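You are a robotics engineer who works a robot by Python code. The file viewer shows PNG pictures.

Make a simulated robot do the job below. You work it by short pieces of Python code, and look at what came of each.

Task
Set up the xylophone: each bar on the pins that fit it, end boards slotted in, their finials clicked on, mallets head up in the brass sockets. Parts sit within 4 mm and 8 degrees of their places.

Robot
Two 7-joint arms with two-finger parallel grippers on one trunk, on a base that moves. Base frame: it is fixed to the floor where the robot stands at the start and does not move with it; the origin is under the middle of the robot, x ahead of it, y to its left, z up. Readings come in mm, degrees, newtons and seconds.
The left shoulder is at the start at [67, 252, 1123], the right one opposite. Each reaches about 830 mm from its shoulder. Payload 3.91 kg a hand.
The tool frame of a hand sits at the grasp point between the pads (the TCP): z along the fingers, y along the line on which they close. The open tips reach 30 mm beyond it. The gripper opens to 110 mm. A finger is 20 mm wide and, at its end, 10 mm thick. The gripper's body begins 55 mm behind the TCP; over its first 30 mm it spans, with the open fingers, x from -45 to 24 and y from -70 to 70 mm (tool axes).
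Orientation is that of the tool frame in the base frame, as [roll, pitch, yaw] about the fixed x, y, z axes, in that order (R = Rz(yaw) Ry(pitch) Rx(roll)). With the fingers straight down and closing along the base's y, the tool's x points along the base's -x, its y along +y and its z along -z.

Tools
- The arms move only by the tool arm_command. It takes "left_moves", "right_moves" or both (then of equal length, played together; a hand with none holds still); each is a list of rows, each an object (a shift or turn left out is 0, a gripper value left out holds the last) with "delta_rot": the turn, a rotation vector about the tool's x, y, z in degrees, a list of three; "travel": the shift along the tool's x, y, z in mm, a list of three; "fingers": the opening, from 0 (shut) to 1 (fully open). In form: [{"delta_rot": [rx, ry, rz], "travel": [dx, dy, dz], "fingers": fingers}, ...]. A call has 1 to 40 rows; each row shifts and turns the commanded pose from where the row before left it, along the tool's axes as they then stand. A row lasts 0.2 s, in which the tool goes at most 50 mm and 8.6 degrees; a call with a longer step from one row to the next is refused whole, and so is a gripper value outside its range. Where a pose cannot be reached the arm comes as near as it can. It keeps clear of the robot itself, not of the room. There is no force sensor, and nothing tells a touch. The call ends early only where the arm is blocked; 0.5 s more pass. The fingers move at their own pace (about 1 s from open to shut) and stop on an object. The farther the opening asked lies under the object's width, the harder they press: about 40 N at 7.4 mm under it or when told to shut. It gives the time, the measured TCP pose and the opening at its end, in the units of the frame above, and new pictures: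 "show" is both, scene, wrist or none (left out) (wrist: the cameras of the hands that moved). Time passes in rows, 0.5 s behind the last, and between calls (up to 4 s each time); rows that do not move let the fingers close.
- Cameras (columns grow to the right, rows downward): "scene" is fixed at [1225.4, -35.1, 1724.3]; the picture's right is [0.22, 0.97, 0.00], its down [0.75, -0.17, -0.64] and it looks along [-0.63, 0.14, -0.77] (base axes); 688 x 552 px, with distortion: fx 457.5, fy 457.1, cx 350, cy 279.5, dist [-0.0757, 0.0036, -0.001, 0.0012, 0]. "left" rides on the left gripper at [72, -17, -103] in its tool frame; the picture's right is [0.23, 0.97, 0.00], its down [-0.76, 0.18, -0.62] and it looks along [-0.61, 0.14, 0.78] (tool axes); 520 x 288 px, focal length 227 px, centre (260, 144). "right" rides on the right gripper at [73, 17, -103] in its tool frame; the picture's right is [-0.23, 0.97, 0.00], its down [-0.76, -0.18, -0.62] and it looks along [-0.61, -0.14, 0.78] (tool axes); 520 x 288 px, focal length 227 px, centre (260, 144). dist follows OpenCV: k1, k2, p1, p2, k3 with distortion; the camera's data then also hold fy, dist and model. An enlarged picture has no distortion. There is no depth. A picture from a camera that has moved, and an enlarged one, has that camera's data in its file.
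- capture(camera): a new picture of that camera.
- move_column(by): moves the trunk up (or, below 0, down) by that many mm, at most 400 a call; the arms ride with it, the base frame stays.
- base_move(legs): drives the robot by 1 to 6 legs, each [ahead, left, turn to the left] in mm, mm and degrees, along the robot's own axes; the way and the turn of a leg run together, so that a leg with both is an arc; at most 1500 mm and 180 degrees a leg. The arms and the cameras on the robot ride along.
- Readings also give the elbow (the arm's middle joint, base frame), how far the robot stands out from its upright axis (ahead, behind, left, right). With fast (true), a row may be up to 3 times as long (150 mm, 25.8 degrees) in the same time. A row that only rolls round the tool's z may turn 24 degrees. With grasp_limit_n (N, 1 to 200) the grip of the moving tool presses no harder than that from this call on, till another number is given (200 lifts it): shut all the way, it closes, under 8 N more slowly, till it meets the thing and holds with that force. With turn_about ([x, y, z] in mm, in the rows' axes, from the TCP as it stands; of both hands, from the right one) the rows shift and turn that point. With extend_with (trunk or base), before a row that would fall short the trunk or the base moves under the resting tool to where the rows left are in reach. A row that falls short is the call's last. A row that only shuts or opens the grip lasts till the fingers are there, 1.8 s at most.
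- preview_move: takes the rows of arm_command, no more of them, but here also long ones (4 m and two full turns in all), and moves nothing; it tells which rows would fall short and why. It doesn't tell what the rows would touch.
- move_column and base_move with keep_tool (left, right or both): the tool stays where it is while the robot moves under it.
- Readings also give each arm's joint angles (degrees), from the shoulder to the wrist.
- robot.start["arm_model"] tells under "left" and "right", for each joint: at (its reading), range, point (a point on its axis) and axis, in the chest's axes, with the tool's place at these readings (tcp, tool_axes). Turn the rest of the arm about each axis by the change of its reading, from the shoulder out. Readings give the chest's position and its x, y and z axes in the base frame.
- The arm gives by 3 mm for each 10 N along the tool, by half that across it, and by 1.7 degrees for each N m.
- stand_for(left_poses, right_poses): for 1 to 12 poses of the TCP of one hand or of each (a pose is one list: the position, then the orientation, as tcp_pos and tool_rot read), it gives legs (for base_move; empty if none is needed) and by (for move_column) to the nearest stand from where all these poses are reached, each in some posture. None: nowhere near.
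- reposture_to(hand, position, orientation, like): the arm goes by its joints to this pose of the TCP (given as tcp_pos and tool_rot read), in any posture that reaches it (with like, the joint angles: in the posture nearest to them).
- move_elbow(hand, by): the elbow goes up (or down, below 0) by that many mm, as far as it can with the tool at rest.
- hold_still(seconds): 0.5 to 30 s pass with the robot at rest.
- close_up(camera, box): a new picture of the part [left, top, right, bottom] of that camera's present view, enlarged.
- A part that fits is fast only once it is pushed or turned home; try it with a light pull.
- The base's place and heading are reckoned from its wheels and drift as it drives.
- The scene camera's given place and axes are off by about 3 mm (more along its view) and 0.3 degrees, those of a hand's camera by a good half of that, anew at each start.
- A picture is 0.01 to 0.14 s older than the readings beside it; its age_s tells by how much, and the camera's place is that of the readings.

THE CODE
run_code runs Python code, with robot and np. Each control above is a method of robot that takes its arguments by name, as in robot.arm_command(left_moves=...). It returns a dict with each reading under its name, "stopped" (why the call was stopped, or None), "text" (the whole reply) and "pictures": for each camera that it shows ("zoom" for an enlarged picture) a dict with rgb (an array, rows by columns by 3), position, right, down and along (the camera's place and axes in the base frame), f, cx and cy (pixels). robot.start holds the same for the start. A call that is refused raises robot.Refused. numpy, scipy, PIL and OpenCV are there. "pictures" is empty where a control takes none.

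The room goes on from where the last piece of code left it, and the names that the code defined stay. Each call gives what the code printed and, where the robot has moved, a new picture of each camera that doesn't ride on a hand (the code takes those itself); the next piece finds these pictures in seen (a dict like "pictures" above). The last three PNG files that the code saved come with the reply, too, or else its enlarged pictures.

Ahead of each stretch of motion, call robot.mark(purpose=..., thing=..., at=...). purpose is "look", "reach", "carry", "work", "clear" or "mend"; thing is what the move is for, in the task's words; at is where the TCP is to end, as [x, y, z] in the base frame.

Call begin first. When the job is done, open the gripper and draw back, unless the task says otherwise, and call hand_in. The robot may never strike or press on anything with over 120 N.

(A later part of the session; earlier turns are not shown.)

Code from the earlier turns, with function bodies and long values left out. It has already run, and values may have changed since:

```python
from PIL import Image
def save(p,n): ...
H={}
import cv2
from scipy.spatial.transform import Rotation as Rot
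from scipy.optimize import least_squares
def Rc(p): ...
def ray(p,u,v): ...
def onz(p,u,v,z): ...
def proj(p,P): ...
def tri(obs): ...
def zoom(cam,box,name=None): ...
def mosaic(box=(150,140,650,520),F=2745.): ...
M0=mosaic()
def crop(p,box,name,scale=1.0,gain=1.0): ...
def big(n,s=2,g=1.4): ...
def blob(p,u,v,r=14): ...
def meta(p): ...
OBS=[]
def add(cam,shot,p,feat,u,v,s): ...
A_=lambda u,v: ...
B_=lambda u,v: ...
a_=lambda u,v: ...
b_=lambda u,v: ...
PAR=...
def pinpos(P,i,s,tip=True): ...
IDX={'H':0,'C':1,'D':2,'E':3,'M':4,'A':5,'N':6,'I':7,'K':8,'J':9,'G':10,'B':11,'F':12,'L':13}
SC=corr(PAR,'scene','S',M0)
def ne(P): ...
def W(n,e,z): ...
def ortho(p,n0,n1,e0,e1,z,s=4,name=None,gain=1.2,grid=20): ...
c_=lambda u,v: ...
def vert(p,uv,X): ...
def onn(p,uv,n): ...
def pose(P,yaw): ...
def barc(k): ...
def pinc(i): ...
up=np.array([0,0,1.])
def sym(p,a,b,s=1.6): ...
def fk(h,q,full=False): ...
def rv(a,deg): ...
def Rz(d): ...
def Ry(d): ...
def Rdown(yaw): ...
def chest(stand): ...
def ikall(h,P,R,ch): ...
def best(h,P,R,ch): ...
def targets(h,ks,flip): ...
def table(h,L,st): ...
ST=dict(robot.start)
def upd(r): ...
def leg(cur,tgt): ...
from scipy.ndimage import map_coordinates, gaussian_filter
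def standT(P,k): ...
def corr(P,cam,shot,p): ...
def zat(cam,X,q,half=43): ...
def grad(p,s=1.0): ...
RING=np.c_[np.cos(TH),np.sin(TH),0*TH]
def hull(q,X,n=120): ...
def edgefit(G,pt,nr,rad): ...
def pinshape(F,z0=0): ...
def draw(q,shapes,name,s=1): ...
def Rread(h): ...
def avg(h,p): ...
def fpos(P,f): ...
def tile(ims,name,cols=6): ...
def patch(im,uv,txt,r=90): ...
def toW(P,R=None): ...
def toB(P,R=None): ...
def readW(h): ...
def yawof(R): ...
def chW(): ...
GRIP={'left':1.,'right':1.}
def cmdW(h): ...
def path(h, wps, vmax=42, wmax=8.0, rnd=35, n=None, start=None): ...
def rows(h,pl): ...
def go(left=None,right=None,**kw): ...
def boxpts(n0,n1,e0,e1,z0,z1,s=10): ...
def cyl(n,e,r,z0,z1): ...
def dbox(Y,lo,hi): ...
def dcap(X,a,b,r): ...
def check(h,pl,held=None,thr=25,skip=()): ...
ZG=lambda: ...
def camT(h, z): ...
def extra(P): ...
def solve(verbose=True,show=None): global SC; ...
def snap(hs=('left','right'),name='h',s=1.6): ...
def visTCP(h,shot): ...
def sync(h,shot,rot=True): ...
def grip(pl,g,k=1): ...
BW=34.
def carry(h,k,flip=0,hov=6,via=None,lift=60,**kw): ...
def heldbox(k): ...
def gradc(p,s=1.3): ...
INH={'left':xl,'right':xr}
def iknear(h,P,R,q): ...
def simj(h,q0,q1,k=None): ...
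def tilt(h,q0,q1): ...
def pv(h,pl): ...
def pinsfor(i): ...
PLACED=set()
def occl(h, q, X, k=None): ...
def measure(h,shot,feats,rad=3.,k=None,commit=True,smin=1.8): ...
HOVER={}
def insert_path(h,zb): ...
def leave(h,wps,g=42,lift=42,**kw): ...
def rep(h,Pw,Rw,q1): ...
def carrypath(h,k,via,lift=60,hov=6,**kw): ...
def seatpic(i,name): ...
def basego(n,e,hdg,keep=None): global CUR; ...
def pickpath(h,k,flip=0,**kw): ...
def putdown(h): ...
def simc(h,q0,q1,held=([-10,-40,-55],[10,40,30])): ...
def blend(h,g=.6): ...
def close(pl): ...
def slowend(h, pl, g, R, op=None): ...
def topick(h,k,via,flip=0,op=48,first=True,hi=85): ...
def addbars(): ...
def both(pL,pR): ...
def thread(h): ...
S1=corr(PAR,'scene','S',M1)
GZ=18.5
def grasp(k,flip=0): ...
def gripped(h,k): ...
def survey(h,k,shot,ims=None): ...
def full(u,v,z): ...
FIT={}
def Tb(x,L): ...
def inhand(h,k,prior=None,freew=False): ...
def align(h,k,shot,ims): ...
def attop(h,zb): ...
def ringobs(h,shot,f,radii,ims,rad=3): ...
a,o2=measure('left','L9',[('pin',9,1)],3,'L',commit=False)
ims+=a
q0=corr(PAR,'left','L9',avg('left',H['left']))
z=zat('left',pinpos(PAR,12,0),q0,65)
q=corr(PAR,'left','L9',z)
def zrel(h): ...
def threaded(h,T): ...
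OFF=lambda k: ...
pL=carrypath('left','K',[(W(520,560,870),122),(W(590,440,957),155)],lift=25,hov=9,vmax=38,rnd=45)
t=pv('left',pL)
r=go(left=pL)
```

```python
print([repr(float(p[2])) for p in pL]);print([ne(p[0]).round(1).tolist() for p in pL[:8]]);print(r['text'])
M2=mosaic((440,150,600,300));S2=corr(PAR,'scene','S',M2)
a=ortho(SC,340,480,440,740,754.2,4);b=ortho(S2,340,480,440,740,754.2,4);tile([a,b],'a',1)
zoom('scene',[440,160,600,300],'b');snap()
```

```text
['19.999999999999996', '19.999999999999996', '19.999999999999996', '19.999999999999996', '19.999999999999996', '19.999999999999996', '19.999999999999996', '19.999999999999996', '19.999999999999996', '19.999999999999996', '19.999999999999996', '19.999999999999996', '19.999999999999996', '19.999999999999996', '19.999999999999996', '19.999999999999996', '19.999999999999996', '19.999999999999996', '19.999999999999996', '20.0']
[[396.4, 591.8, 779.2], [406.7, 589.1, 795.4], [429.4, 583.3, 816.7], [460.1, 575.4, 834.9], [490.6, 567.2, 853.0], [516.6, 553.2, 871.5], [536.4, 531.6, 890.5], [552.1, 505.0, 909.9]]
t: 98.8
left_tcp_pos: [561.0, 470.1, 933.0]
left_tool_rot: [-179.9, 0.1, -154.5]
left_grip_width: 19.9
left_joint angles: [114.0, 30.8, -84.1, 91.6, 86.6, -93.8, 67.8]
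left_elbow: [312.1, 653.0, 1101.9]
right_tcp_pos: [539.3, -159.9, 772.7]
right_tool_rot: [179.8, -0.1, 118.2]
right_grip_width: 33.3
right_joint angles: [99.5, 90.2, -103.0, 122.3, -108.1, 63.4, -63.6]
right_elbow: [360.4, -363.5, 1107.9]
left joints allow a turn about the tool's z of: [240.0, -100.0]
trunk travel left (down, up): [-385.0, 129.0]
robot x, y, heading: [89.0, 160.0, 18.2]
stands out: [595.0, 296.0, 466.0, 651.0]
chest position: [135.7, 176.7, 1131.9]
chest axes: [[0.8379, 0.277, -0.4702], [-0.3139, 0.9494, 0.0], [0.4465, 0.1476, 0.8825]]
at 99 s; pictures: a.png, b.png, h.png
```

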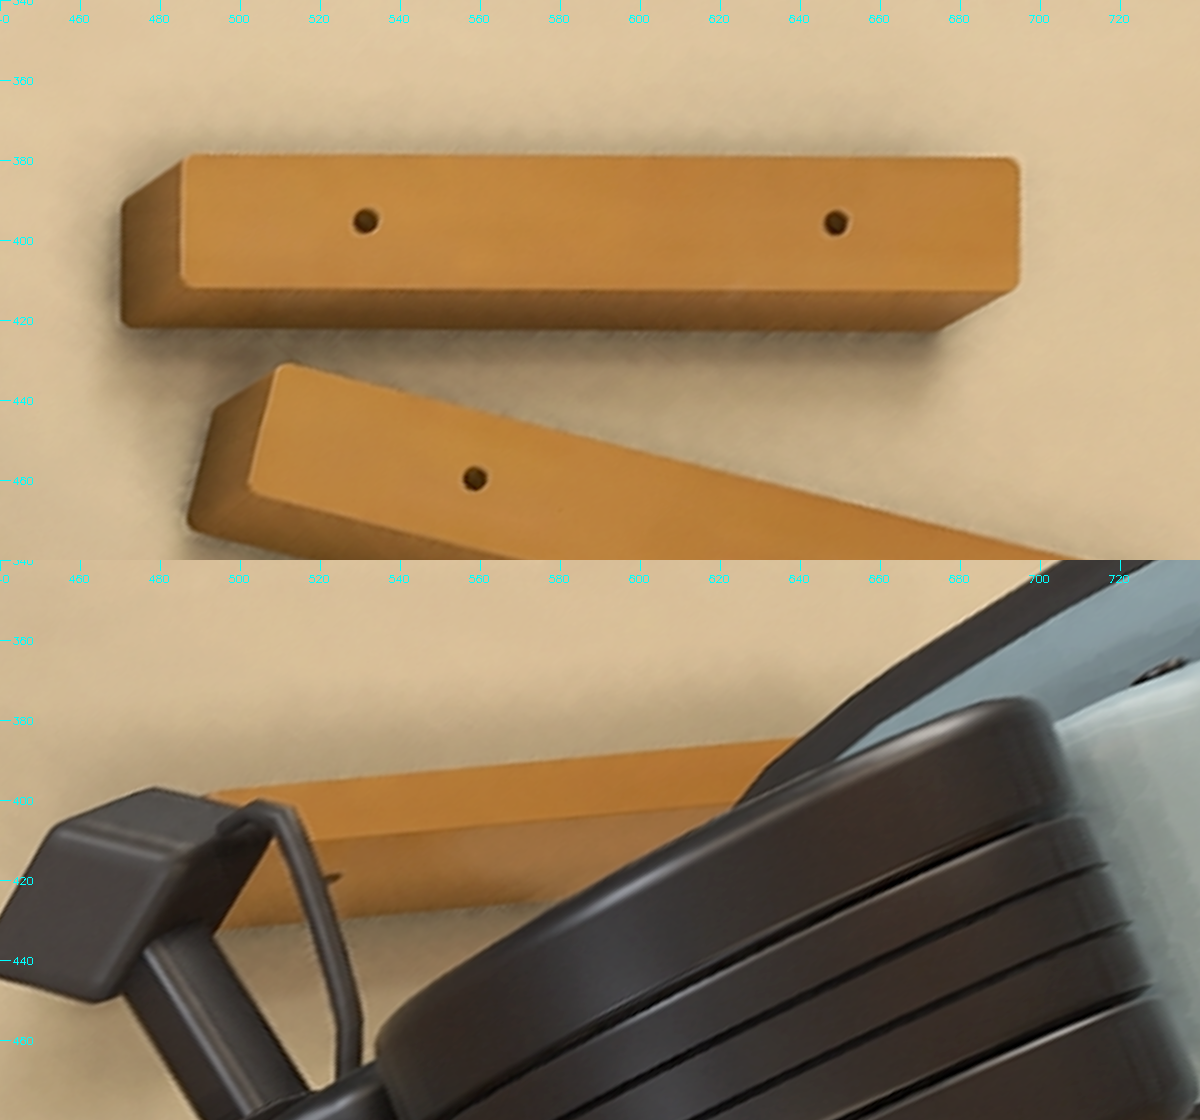

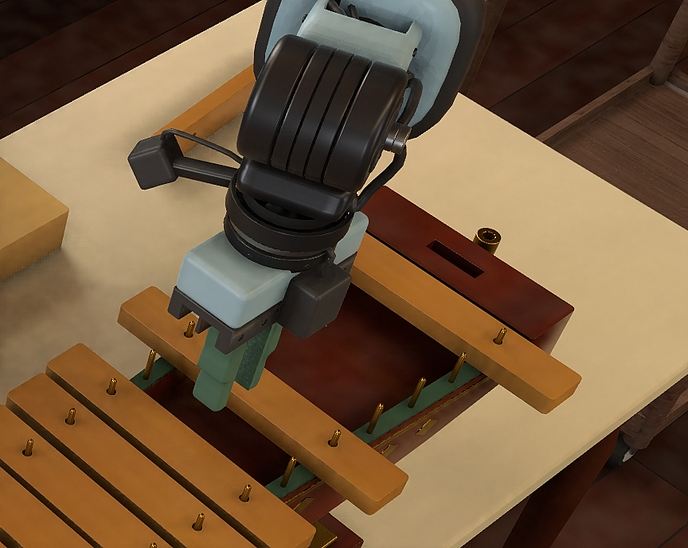

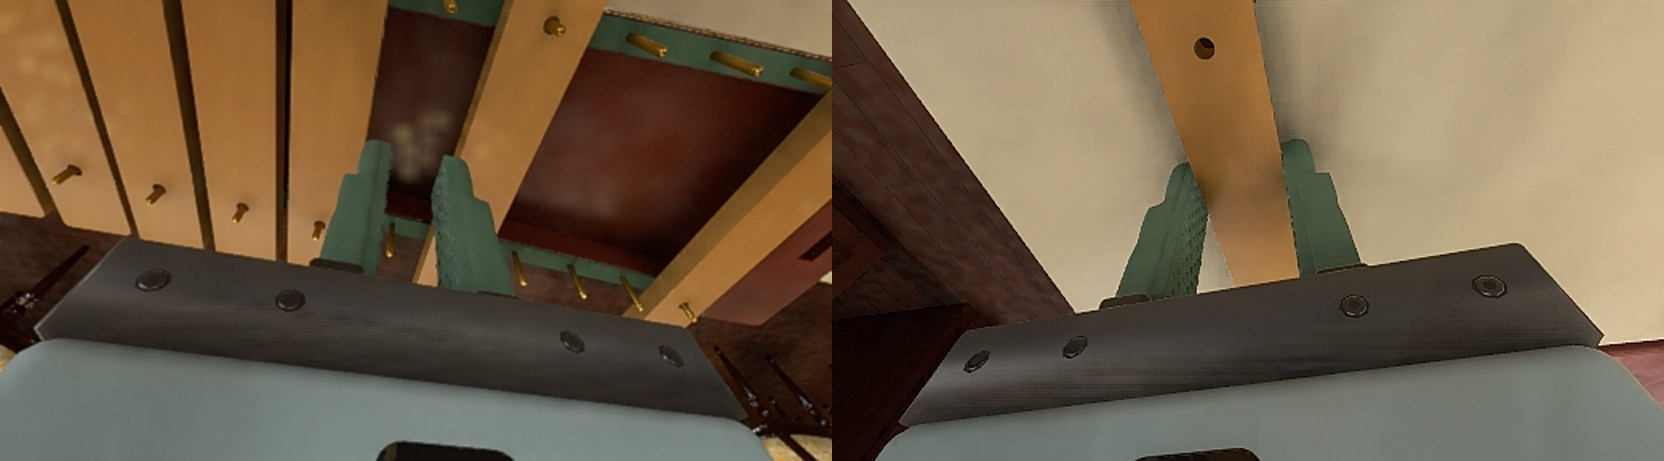

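```python
import os,glob
fs=sorted(glob.glob('*'));print(len(fs),fs[:8],fs[-30:])
def enh(im,s=25,g=9):
    f=im.astype(np.float32).mean(2);f=gaussian_filter(f,1.5);d=f/gaussian_filter(f,s)-1;return np.repeat(np.clip(128+g*255*d,0,255).astype(np.uint8)[...,None],3,2)
def barimg(p,c,ang,L,s=5):
    a=np.radians(ang);u=np.array([np.cos(a),np.sin(a),0]);v=np.array([np.sin(a),-np.cos(a),0])
    uu,vv=np.meshgrid(np.arange(-L/2+2,L/2-2,1/s),np.arange(-15,15,1/s));uv=(proj(p,c+uu[...,None]*u+vv[...,None]*v)-.5).astype(np.float32)
    return cv2.remap(p['rgb'],uv[...,0],uv[...,1],cv2.INTER_CUBIC)
cI,aI=barc('I');a=barimg(SC,W(490.6,-80,754.2),122.5,202);b=barimg(S1,cI,aI,202)
cK,aK=barc('K');c=barimg(SC,cK,aK,202);cJ,aJ=barc('J');d=barimg(SC,cJ,aJ,202)
tile([a,enh(a),b,enh(b),c,enh(c),d,enh(d)],'a',1)
```

```text
20 ['L1.png', 'L2.png', 'L3.png', 'L4.png', 'L5.png', 'R1.png', 'R2.png', 'a.png'] ['L1.png', 'L2.png', 'L3.png', 'L4.png', 'L5.png', 'R1.png', 'R2.png', 'a.png', 'b.png', 'c.png', 'd.png', 'h.png', 'left.png', 'm0.pkl', 'mos.png', 'now.json', 'pics', 'printed.txt', 'right.png', 't.png']
at 99 s; pictures: a.png
```

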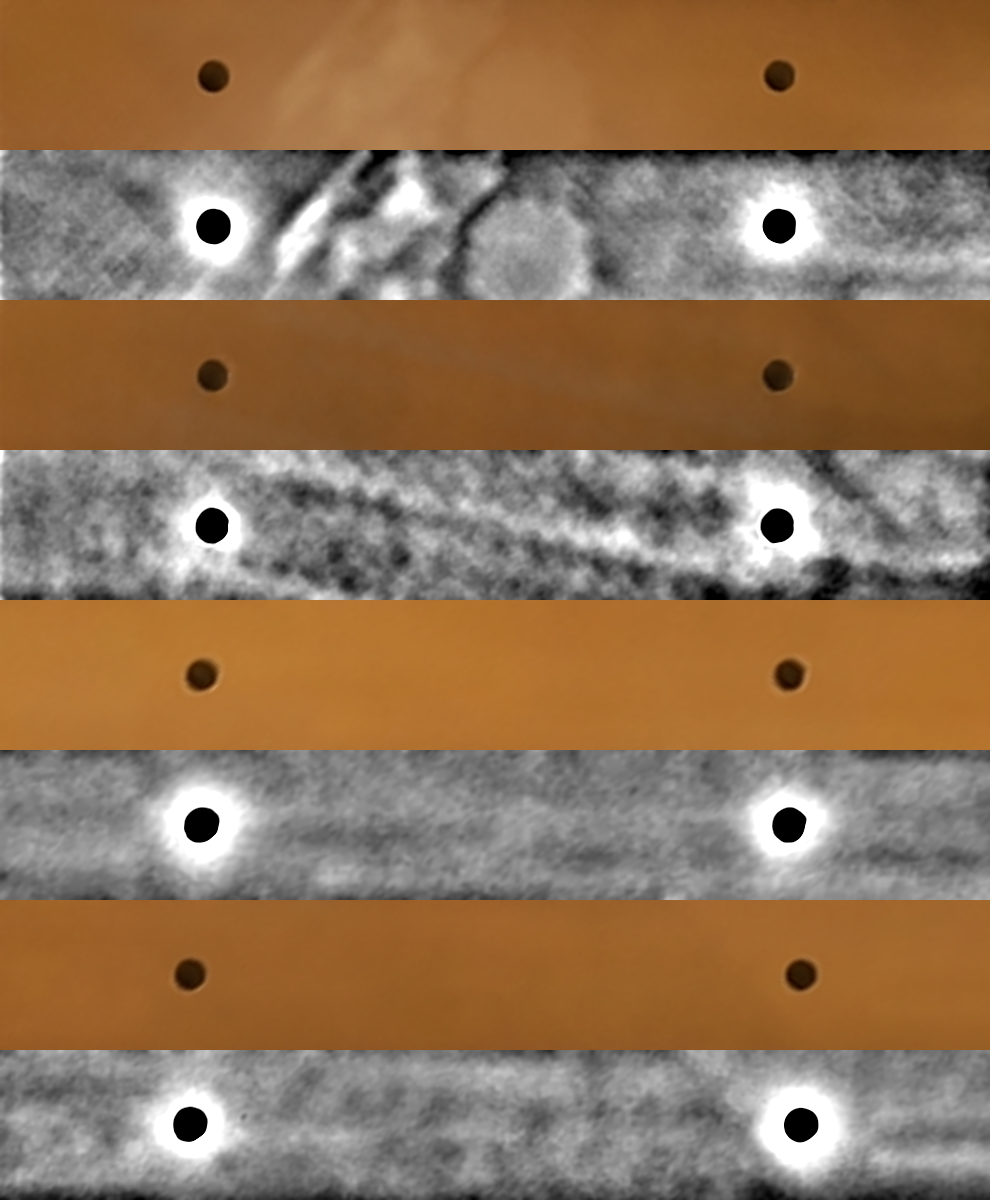

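```python
fs=sorted(glob.glob('pics/*zoom*.png'));print(len(fs),fs[-3:]);print(Image.open(fs[-1]).info)
```

```text
337 ['pics/536_zoom.png', 'pics/537_zoom.png', 'pics/538_zoom.png']
{}
at 99 s; pictures: none, as the robot has not moved
```

```python
print(sorted(os.listdir('pics'))[:6],sorted(os.listdir('pics'))[-6:])
ims=[]
for f in fs:
    n=int(os.path.basename(f).split('_')[0])
    if 300<=n<=470:
        im=np.array(Image.open(f).convert('RGB'))
        if im.shape[0]==288: im=cv2.resize(im,(130,72));cv2.putText(im,str(n),(2,12),0,.45,(255,255,255));ims.append(im)
tile(ims,'a',12)
```

```text
['000_left.json', '000_left.png', '000_right.json', '000_right.png', '000_scene.json', '000_scene.png'] ['538_zoom.json', '538_zoom.png', '539_left.json', '539_left.png', '540_right.json', '540_right.png']
at 99 s; pictures: a.png
```

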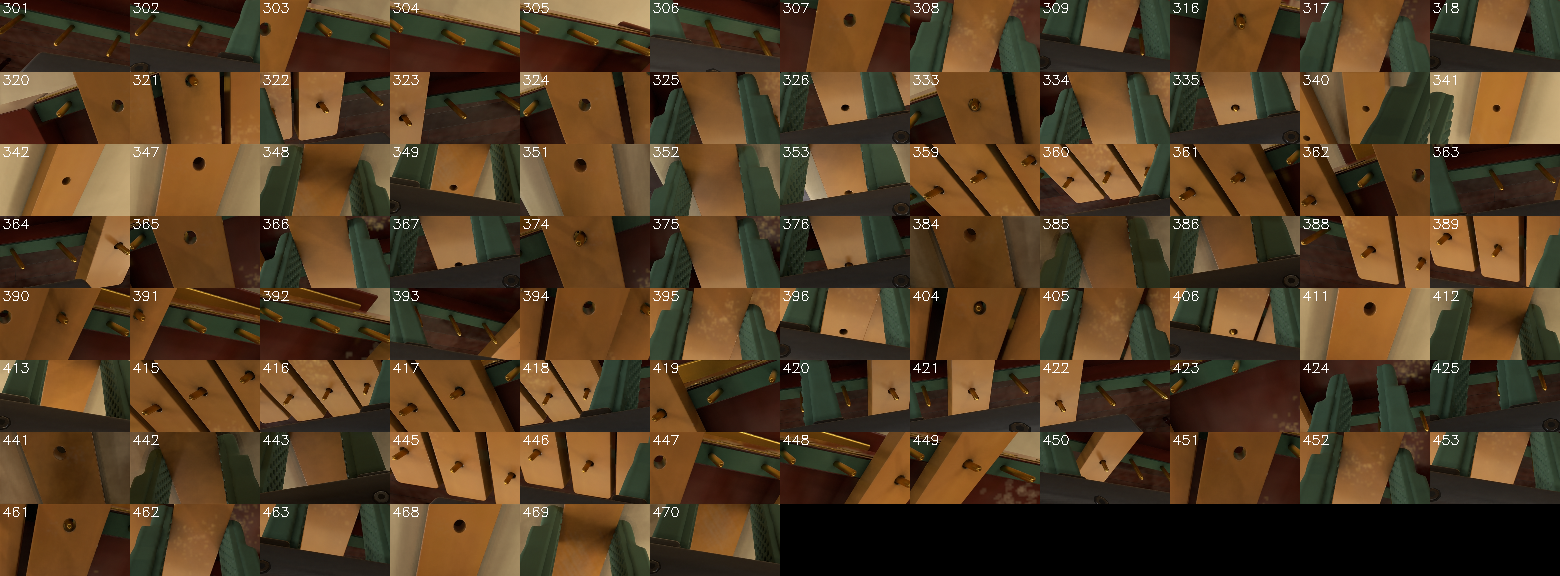

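```python
import json
def zl(n):
    j=json.load(open(f'pics/{n:03d}_zoom.json'));j['rgb']=np.array(Image.open(f'pics/{n:03d}_zoom.png').convert('RGB'));return j
print({k:v for k,v in zl(384).items() if k!='rgb'})
def rect(h,n,x,x0,x1,s=8):
    q=camT(h,zl(n));yy,xx=np.meshgrid(np.arange(-15.5,15.5,1/s),np.arange(x1,x0,-1/s));L=np.stack([xx,yy,0*xx],-1);uv=(proj(q,Tb(np.array(x),L))-.5).astype(np.float32)
    return cv2.remap(q['rgb'],uv[...,0],uv[...,1],cv2.INTER_CUBIC,borderMode=cv2.BORDER_REPLICATE)
def grain(im,g=22):
    f=np.log(im.astype(np.float32)[...,:2].mean(2));d=gaussian_filter(f,(10,1.5))-gaussian_filter(f,(10,14));return d,np.repeat(np.clip(128+g*255*d,0,255).astype(np.uint8)[...,None],3,2)
L=[('right',384,[-6.11,.4,20.66,0,0,-.52],26,52),('right',441,[-6.36,.22,17.72,0,0,-.3],26,52),('right',351,[-2.45,0,19.6,0,0,0],22,48),('right',365,[-2.17,.1,19.2,0,0,0],22,48),('left',347,[0,0,21.2,0,0,0],20,46),('left',394,[0,0,21,0,0,0],20,46)]
R_=[rect(*l) for l in L];Gs=[grain(a) for a in R_];tile(R_+[g[1] for g in Gs],'a',6)
for i in(0,2,4):
    a,b=Gs[i][0][:,15:-15],Gs[i+1][0][:,15:-15];print(np.corrcoef(a.ravel(),b.ravel())[0,1],np.corrcoef(a.ravel(),b[:,::-1].ravel())[0,1])
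```

```text
{'position': [449.8, 215.3, 877.5], 'right': [0.9407, 0.3392, -0.0017], 'down': [0.2653, -0.7329, 0.6265], 'along': [0.2112, -0.5898, -0.7794], 'f': 906.2, 'cx': 348.0, 'cy': 532.0, 'age_s': 0.046}
0.31200123429961074 -0.03942959236244463
0.06661485558173388 0.06811216702351415
0.09885884441352447 0.20647708182951346
at 99 s; pictures: a.png
```

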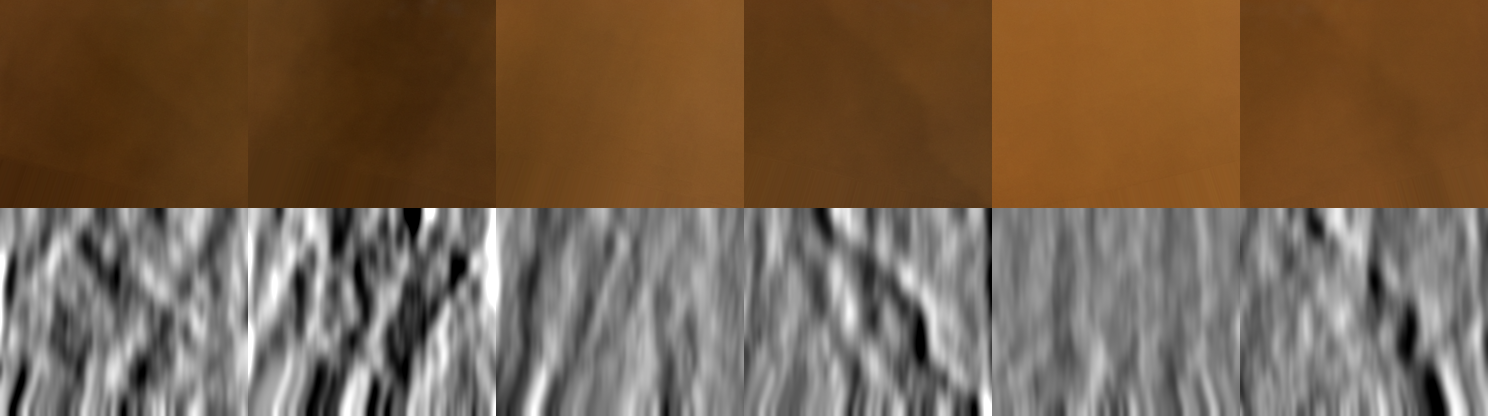

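```python
def rows(h,pl):
    P,R=cmdW(h);out=[];last=GRIP[h]*110
    for p,r,g in pl:
        d=dict(travel=np.round(R.T@(p-P),3).tolist(),delta_rot=np.round(Rot.from_matrix(R.T@r).as_rotvec(degrees=True),4).tolist())
        if abs(g-last)>.05: d['fingers']=round(float(np.clip(g/110,0,1)),4);last=g
        out.append(d);P,R=p,r
    return out
def setg(pl,g): return [(p,r,g) for p,r,_ in pl]
blend('left')
pL=setg(path('left',[(W(590,470,935),160),(W(425,596,900),120),(W(420,594,845),None)]),62);check('left',pL);t=pv('left',pL);print(t);assert t.startswith('every')
robot.mark(purpose='mend',thing='bars',at=toB(pL[-1][0]).round().tolist())
r=go(left=pL);blend('left');snap(('left',),'h',2.4)
q=corr(PAR,'left','x',avg('left',H['left']));a=ortho(q,360,470,470,700,774.1,5,'a')
z=zat('scene',W(410,560,760),SC);save(z,'b.png')
```

```text
left 16 rows; margin 6 q [ 153.6  133.8 -123.7  132.6   68.1 -101.4  -74. ] elbow [117.1 624.6 985.4] close: {('bars', 'fing'): (24, 0), ('pins', 'fing'): (12, 3)}
every row is in reach
left t 102.3 at [419.5 592.2 844.8] err [-0.5 -1.8 -0.2] [-0.1, 0.17, 0.05] grip 61.7 q [106.3, 121.1, -101.6, 132.9, 79.5, -70.1, -64.7] elb [ 140.6  663.7 1143.8]
at 102 s; pictures: scene, h.png, a.png, b.png
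```

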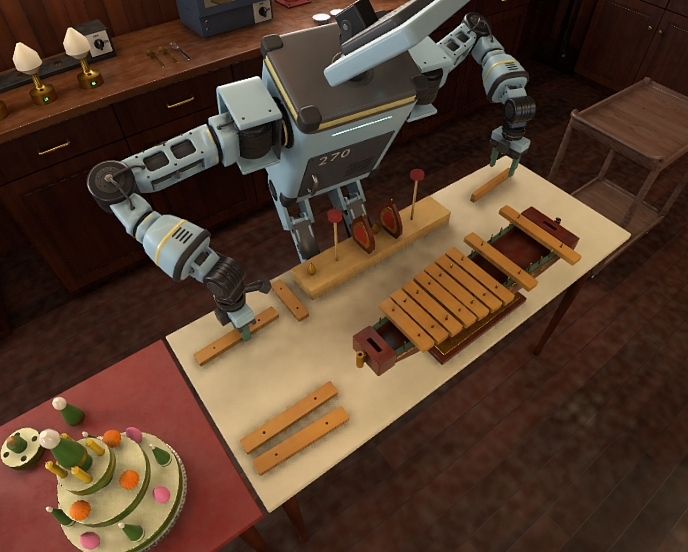

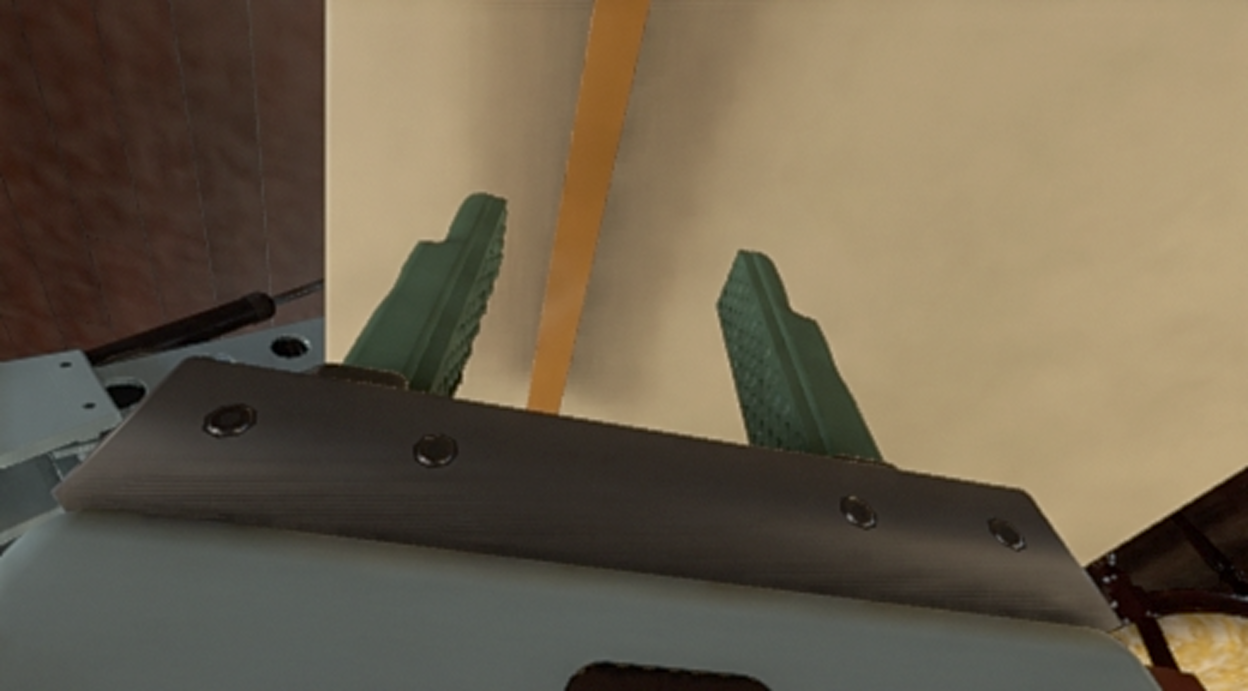

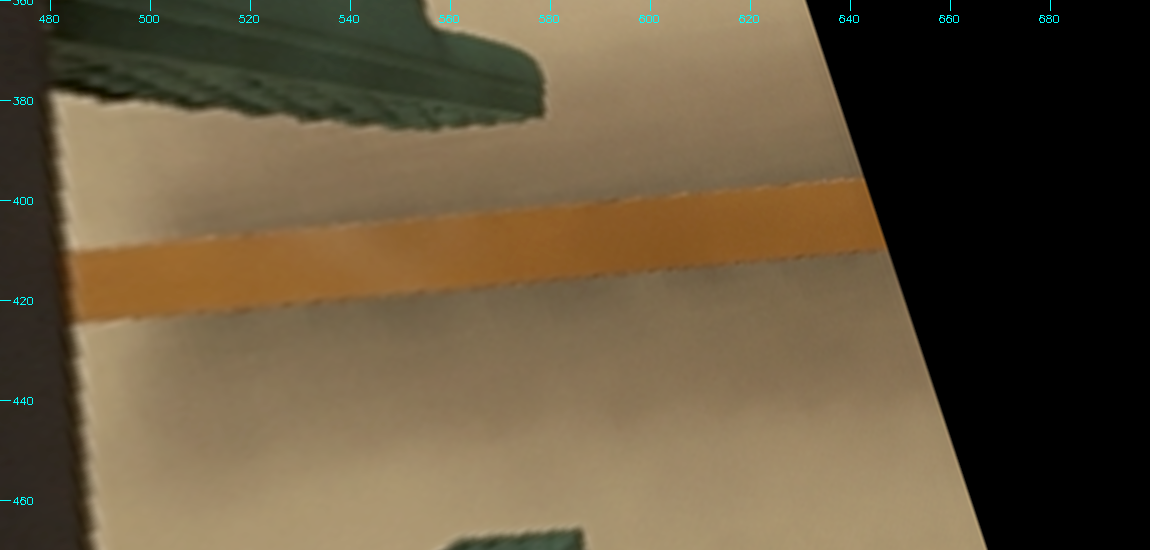

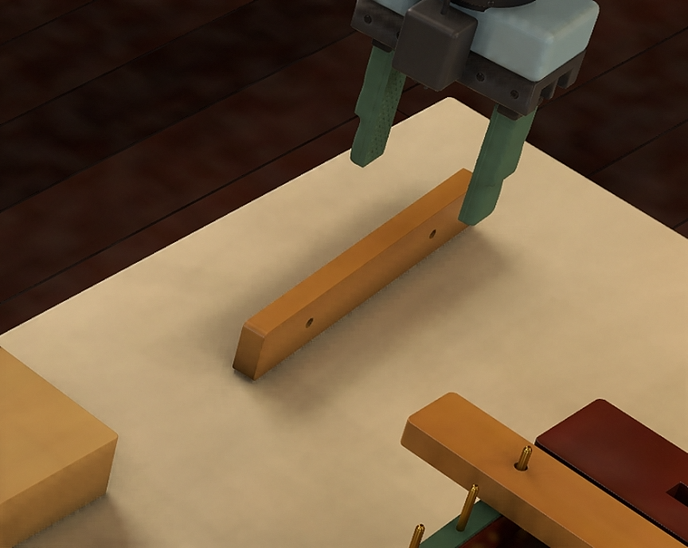

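```python
q=corr(PAR,'scene','S',z);h0,h1=onz(q,309,323,757.1),onz(q,433,233,757.1);print(ne(h0),ne(h1))
RK=Rdown(120.3);ec=ne((h0+h1)/2)[1]-.6;cS=W(407.5-(ec-590)*.093,ec,0);yv=RK[:,1];print(ne(cS),ne(yv))
A0=cS-19*yv+up*794
pL=path('left',[(A0+up*22,RK),(A0,None)],vmax=20,rnd=8)+[(A0-yv*d,RK,62) for d in(2,6,11,16,20)]
t=pv('left',pL);print(t);assert t.startswith('every')
robot.mark(purpose='mend',thing='bars',at=toB(pL[-1][0]).round().tolist())
r=go(left=pL);blend('left');snap(('left',),'h',2)
z=zat('scene',W(390,580,760),SC);save(z,'b.png');q=corr(PAR,'scene','S',z);ortho(q,330,450,460,720,754.2,4,'a')
```

```text
[422.3 517.5 757.1] [410.9 635.8 757.1]
[408.8 576.    0. ] [1.  0.1 0. ]
every row is in reach
left t 104.8 at [368.8 572.2 795. ] err [-1.1 -0.2  1. ] [0.17, -0.48, -0.15] grip 61.7 q [104.1, 124.4, -115.3, 137.5, 66.1, -59.5, -59.7] elb [ 124.2  657.6 1151.4]
at 105 s; pictures: scene, h.png, b.png, a.png
```

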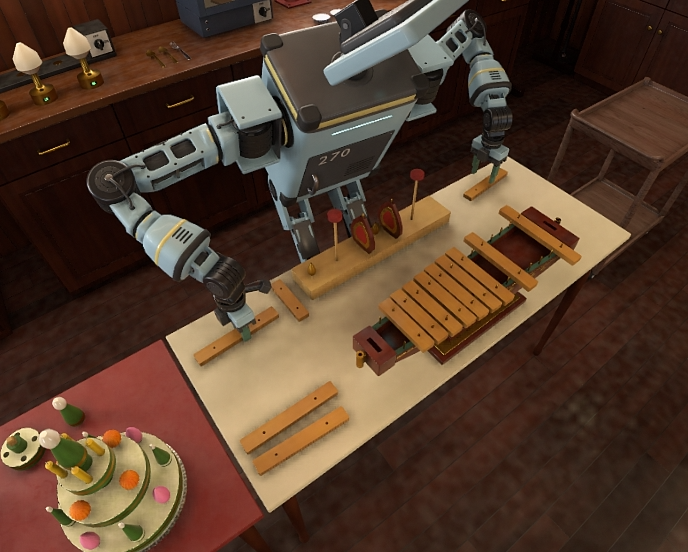

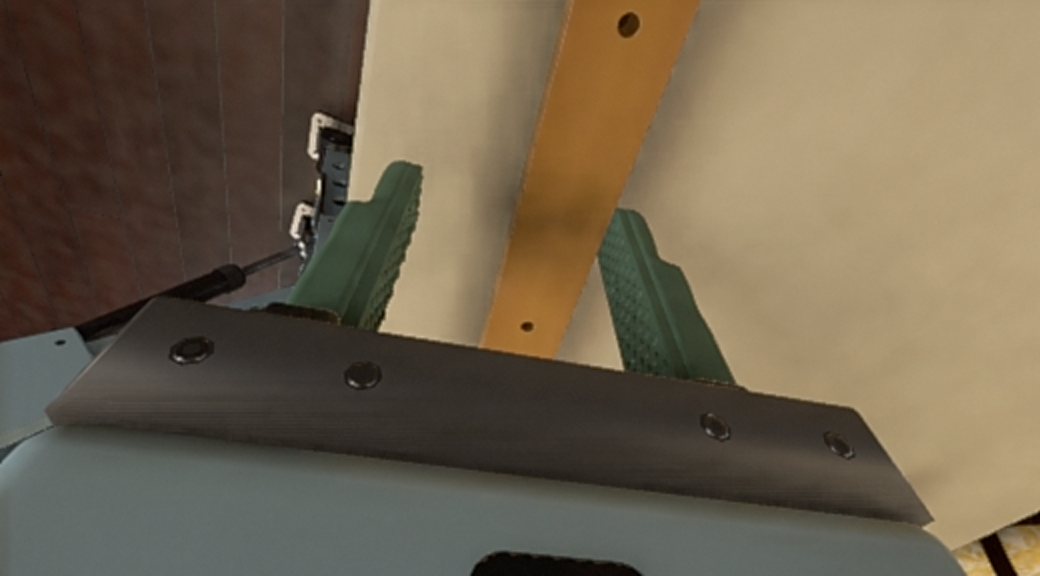

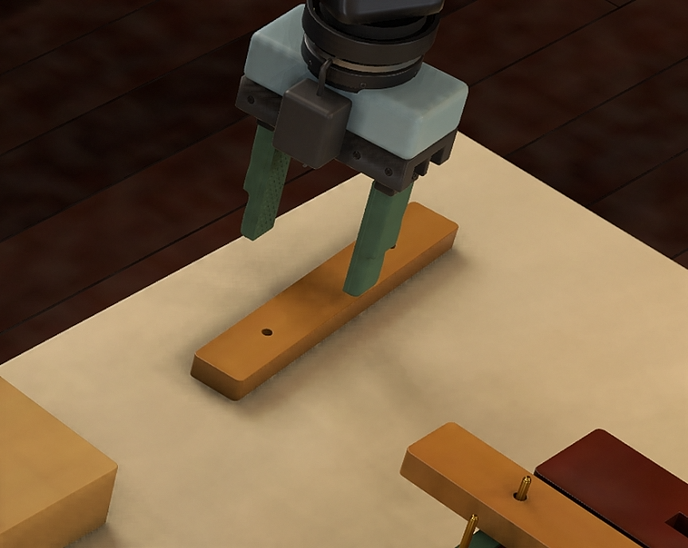

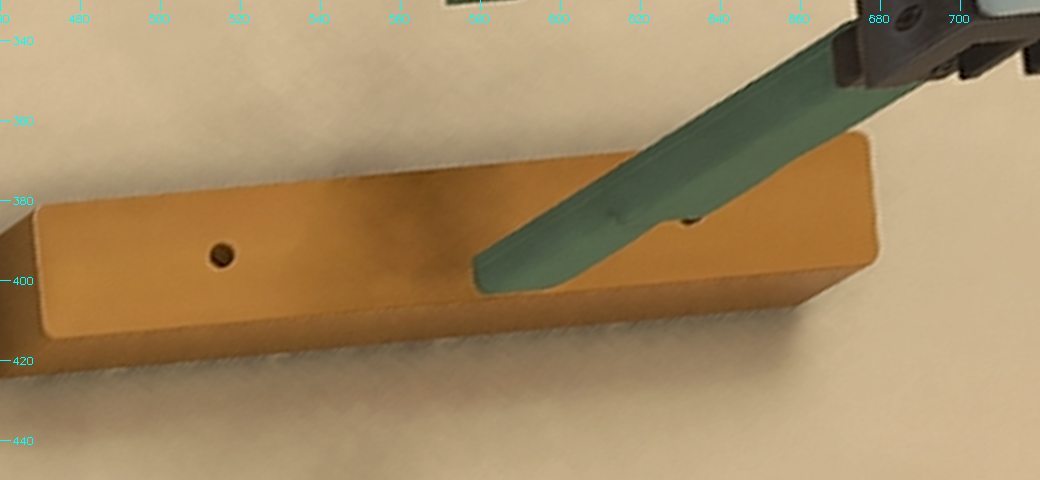

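```python
OBS[:]=[o for o in OBS if not(o[3][0]=='hole' and o[3][1]=='K')]
PAR[('hole','K',0)]=W(393.5,515.3,0)[:2];PAR[('hole','K',1)]=W(382.5,632.4,0)[:2]
X=W(393.5,515.3,754.2);pt,nr=hull(q,X+RING*3.1);d,sc=edgefit(grad(z),pt,nr,5);add('scene','S',{**z,**{k:M0[k] for k in('position','right','down','along')}},('hole','K',0),*(proj(q,X)+d),.7)
ims,o=measure('left','L11',[('hole','K',0),('hole','K',1)]);solve(show=['L11']);sync('left','L11')
OFF=lambda k:15. if k=='B' else max(0,(81.8+4.48*IDX[k])/2-53)
def liftpath(h,k,via,start,x,hov=9,lift=50,**kw):
    P,R=start;Rp=Rdown(205);T=pinc(IDX[k]);T[2]=PAR['xy'][6]+26.6+hov+14;T=T-Rp@x[:3]
    pl=[(P+up*3,R,0),(P+up*12,R,0)]+setg(path(h,[(P+up*(lift+22),None)]+via+[(T+up*22,Rp),(T,None)],start=(P+up*12,R),**kw),0)
    b=heldbox(k);dz=x[2]-21;check(h,pl,([b[0][0],b[0][1],21+dz],[b[1][0],b[1][1],35+dz]));return pl
g,R=grasp('K');print(ne(g),yawof(R));INH['left']=np.array([-OFF('K'),0,GZ,0,0,0,BW])
pL=setg(path('left',[(g+up*17,R),(g,None)],vmax=12,rnd=5),48);pL+=[pL[-1],(g,R,0)]
pL+=liftpath('left','K',[(W(490,575,905),126),(W(580,440,962),155)],(g,R),INH['left'],lift=35);t=pv('left',pL);print(len(pL),t);assert t.startswith('every')
```

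```text
rms 0.44094137491681
('stand', 2) [0.17, -1.72, -0.55] [0.61, 0.64, 0.05]
('shot', 'L11') [-0.08, 0.04, -0.08, 0.0, 0.0, -0.0] [0.49, 0.48, 0.53, 0.05, 0.05, 0.05]
left vision-cmd [ 0.5  0.2 -0. ] [-0.1, -0.08, 0.04]
[387.9 579.9 772.6] 120.25021060305487
left 20 rows; margin 5 q [ 144.3   23.3 -127.9   92.9  115.3  -64.4   62.8] elbow [ 549.4  421.  1244.3] close: {('pins', 'held'): (9, 19), ('bars', 'held'): (22, 19)}
26 every row is in reach
at 105 s; pictures: scene, 552_zoom.png, 553_zoom.png
```

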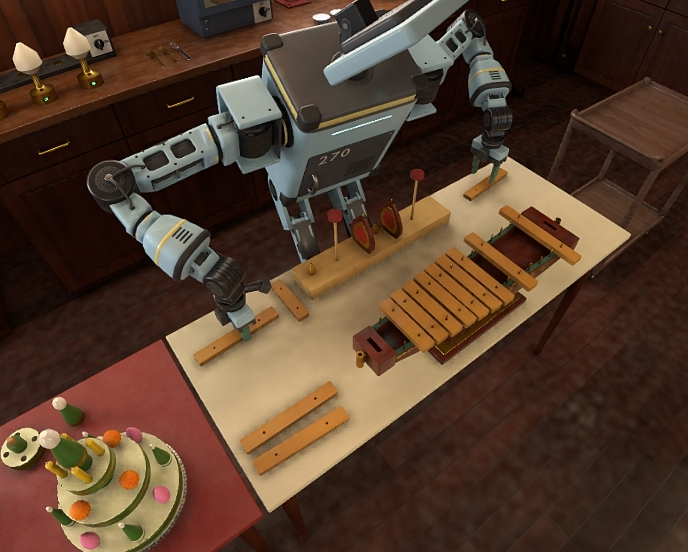

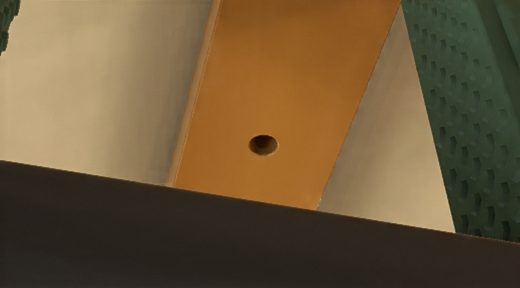

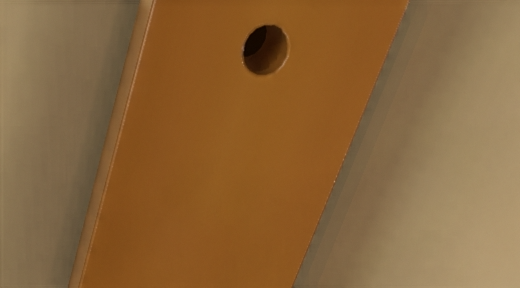

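```python
robot.mark(purpose='carry',thing='bars',at=toB(pL[-1][0]).round().tolist())
r=go(left=pL);print([l for l in r['text'].split('\n') if 'reach' in l])
def survey(h,k,shot,ims=None):
    assert 32<ST[h+'_grip_width']<35,'bar lost';ims=[] if ims is None else ims
    a,o=measure(h,shot,pinsfor(IDX[k]),3.5,k);ims+=a;print(len(o),'pins')
    pr=INH[h].copy();pr[3:6]=0;pr[6]=BW;INH[h],b=inhand(h,k,pr);solve(show=[shot]);align(h,k,shot,ims);return ims
tile(survey('left','K','L12'),'a');snap()
```

```text
left t 110.8 at [702.7 180.7 931.4] err [ 0.3 -1.4 -1.7] [-0.04, 0.09, 0.15] grip 33.3 q [114.8, 31.2, -85.6, 92.4, 87.4, -92.9, 68.5] elb [ 563.9  458.4 1108.7]
[]
6 pins
left K in hand [-5.74, -0.03, 18.47, -0.08, -0.04, -0.2, 34.0] holes 1 edges 23 rms 0.39
rms 0.46022937607560466
('stand', 2) [0.15, -1.62, -0.56] [0.61, 0.64, 0.05]
('shot', 'L12') [-0.05, 0.52, -0.41, -0.01, 0.01, -0.02] [0.27, 0.29, 0.28, 0.05, 0.05, 0.04]
  joint fit [-5.82, -0.0, 18.77, -0.06, -0.14, -0.18, 34.02] [0.08, 0.06, -0.02, 0.0, -0.0, 0.0] scene res [ 0.  -0.  -0.2 -0.1]
   K hole 0 minus pin apex [ 1.  -0.3  6.8]
   K hole 1 minus pin apex [1.  0.4 7.1]
  turn needed [-0.11, 0.13, -0.35]
left vision-cmd [ 1.  -0.  -1.9] [0.05, 0.0, 0.21]
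at 111 s; pictures: scene, a.png, h.png
```

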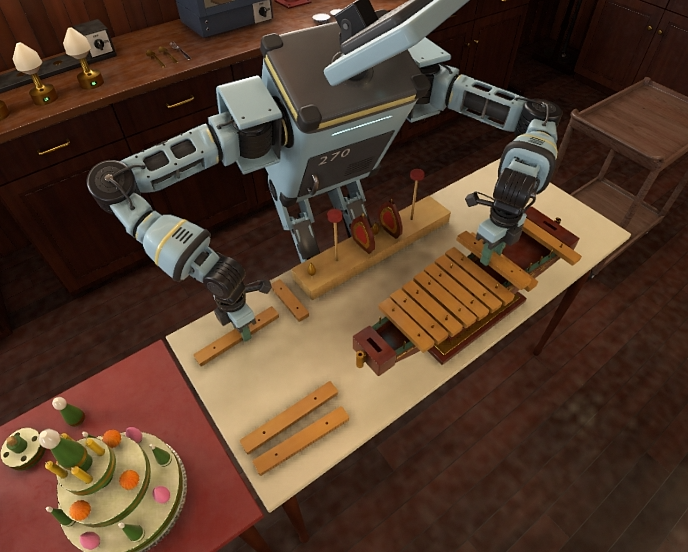

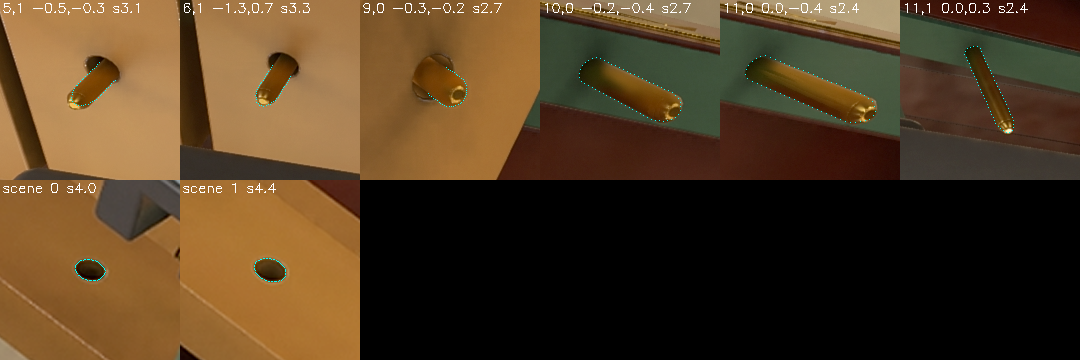

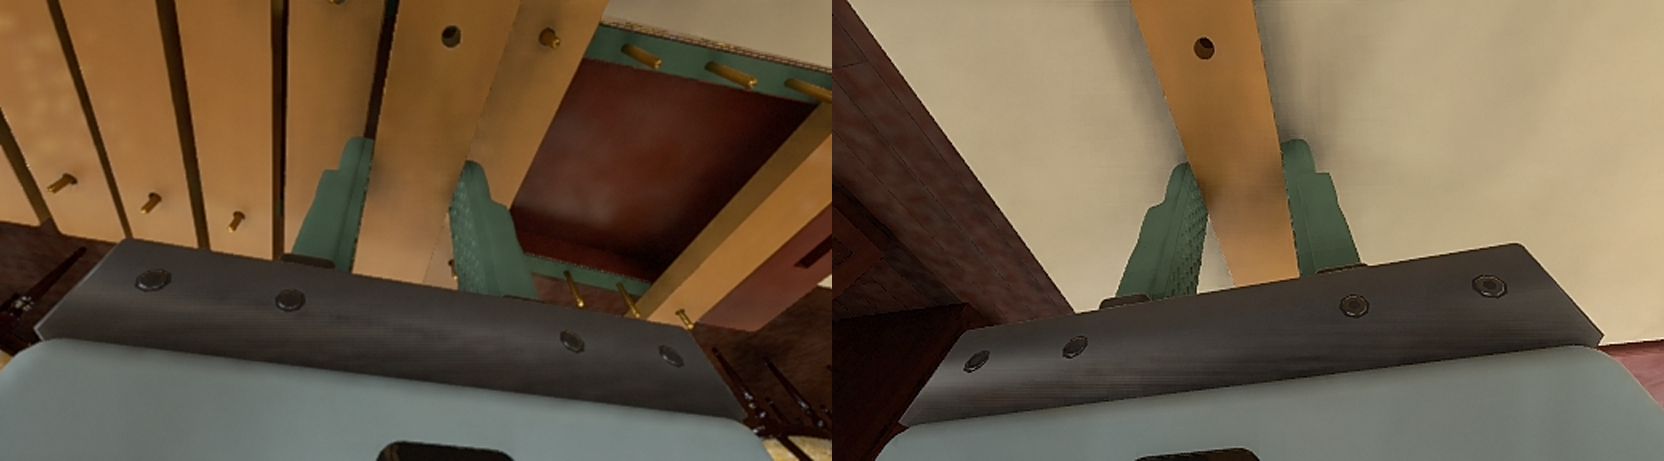

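```python
thread('left')
def leave(h,wps,g=46,lift=42,**kw):
    P,R=cmdW(h);return setg([(P,R,g)]+path(h,[(P+up*lift,None)]+wps,**kw),g)
pL=leave('left',[(W(570,440,1000),195)],rnd=30);check('left',pL)
P,R=cmdW('right');g0=GRIP['right']*110
pR=[(P+up*3,R,g0),(P+up*12,R,g0)]+path('right',[(P+up*70,None),(W(500,-325,965),150)],start=(P+up*12,R));check('right',pR,heldbox('B'))
robot.mark(purpose='carry',thing='bars',at=toB(pR[-1][0]).round().tolist())
r=both(pL,pR);PLACED.add(8);addbars();seatpic(8,'b.png')
H['right']=robot.capture(camera='right')['pictures']['right'];x,b=inhand('right','B',INH['right'])
```

```text
left t 112.1 at [702.6 182.5 911.1] err [0.1 0.3 0.4] [0.02, -0.04, 0.19] grip 33.3 q [112.8, 31.2, -86.3, 92.6, 85.7, -91.3, 68.5] elb [ 558.1  457.2 1096.3]
left K in hand [-5.74, -0.06, 18.36, -0.29, -0.08, -0.16, 34.03] holes 1 edges 33 rms 0.34
threaded True
left 11 rows; margin 12 q [ 109.1   81.2  -66.8  126.5   97.5 -102.3   43. ] elbow [ 366.4  661.1 1120.6] close: {('bars', 'fing'): (2, 0)}
right 10 rows; margin -2 q [ 75.3  72.  -34.2 122.2 -92.9 108.6 -88.7] elbow [ 247.4 -473.4 1058.6] close: {}
every row is in reach
left t 114.7 at [ 571.7  441.4 1000.9] err [1.7 1.4 0.9] [-0.12, 0.07, -0.36] grip 46.3 q [120.0, 81.7, -78.3, 126.0, 98.5, -100.8, 42.1] elb [ 362.1  661.7 1130.8]
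right t 114.7 at [ 501.3 -324.2  965.7] err [1.3 0.8 0.7] [0.2, 0.35, 0.14] grip 33.3 q [118.4, 78.6, -84.0, 121.7, -86.3, 95.3, -89.0] elb [ 237.5 -482.6 1123. ]
right B in hand [-14.72, -0.06, 17.95, -0.61, 0.06, 0.16, 34.03] holes 1 edges 34 rms 0.37
at 115 s; pictures: scene, t.png, b.png
```

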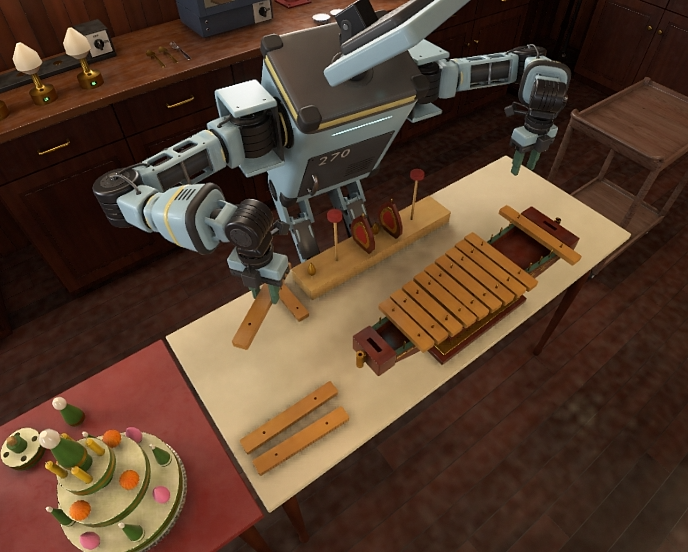

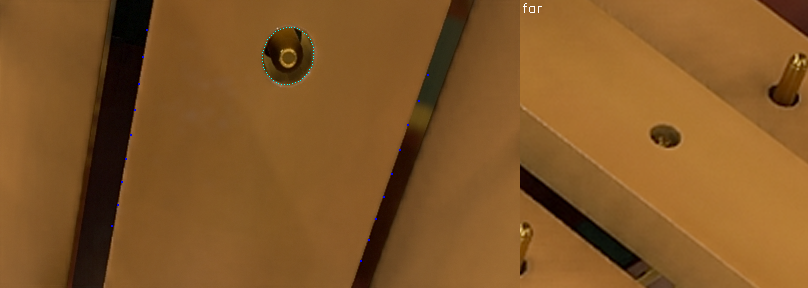

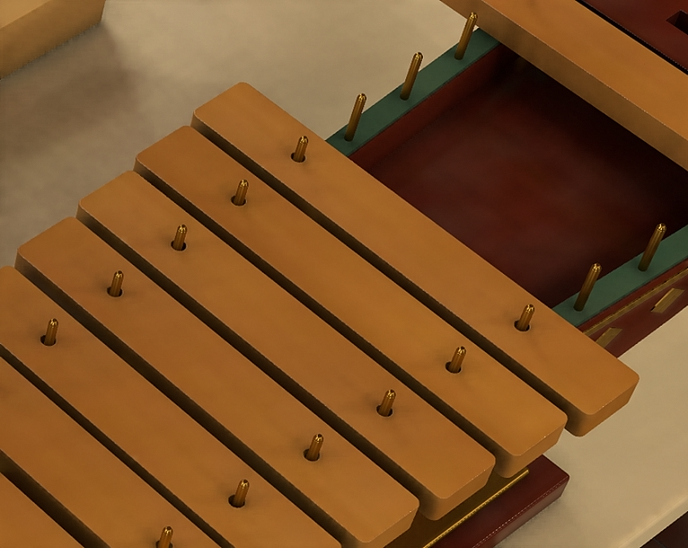

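```python
robot.mark(purpose='carry',thing='bars',at=toB(pinc(11)+up*45).round().tolist())
basego(160,180,46)
print(ne(cmdW('right')[0]),yawof(cmdW('right')[1]),ne(cmdW('left')[0]))
ims,o=measure('right','R11',[('pin',j,s) for j in range(0,9) for s in(0,1)],10,'B',commit=False);tile(ims,'a');snap()
```

```text
[21.1, 73.0, 28.4]
t: 116.6
left_tcp_pos: [41.8, 771.9, 1002.7]
left_tool_rot: [179.9, -0.2, -135.8]
left_grip_width: 46.3
left_joint angles: [120.0, 81.6, -78.3, 125.9, 98.4, -100.8, 42.2]
left_elbow: [-256.8, 732.1, 1128.7]
right_tcp_pos: [623.2, 268.4, 965.9]
right_tool_rot: [179.9, 0.1, 179.4]
right_grip_width: 33.3
right_joint angles: [118.4, 78.8, -83.9, 122.0, -86.6, 95.3, -88.9]
right_elbow: [597.5, -38.4, 1124.5]
trunk travel left (down, up): [-385.0, 129.0]
robot x, y, heading: [68.1, 236.8, 47.1]
stands out: [461.0, 296.0, 646.0, 642.0]
chest position: [100.9, 269.0, 1129.2]
chest axes: [[0.5994, 0.6469, -0.4715], [-0.7334, 0.6798, 0.0005], [0.3209, 0.3454, 0.8819]]
[676.4 -26.8 965.9] 178.84437167138555 [ 369.1  678.3 1002.7]
at 117 s; pictures: scene, a.png, h.png
```

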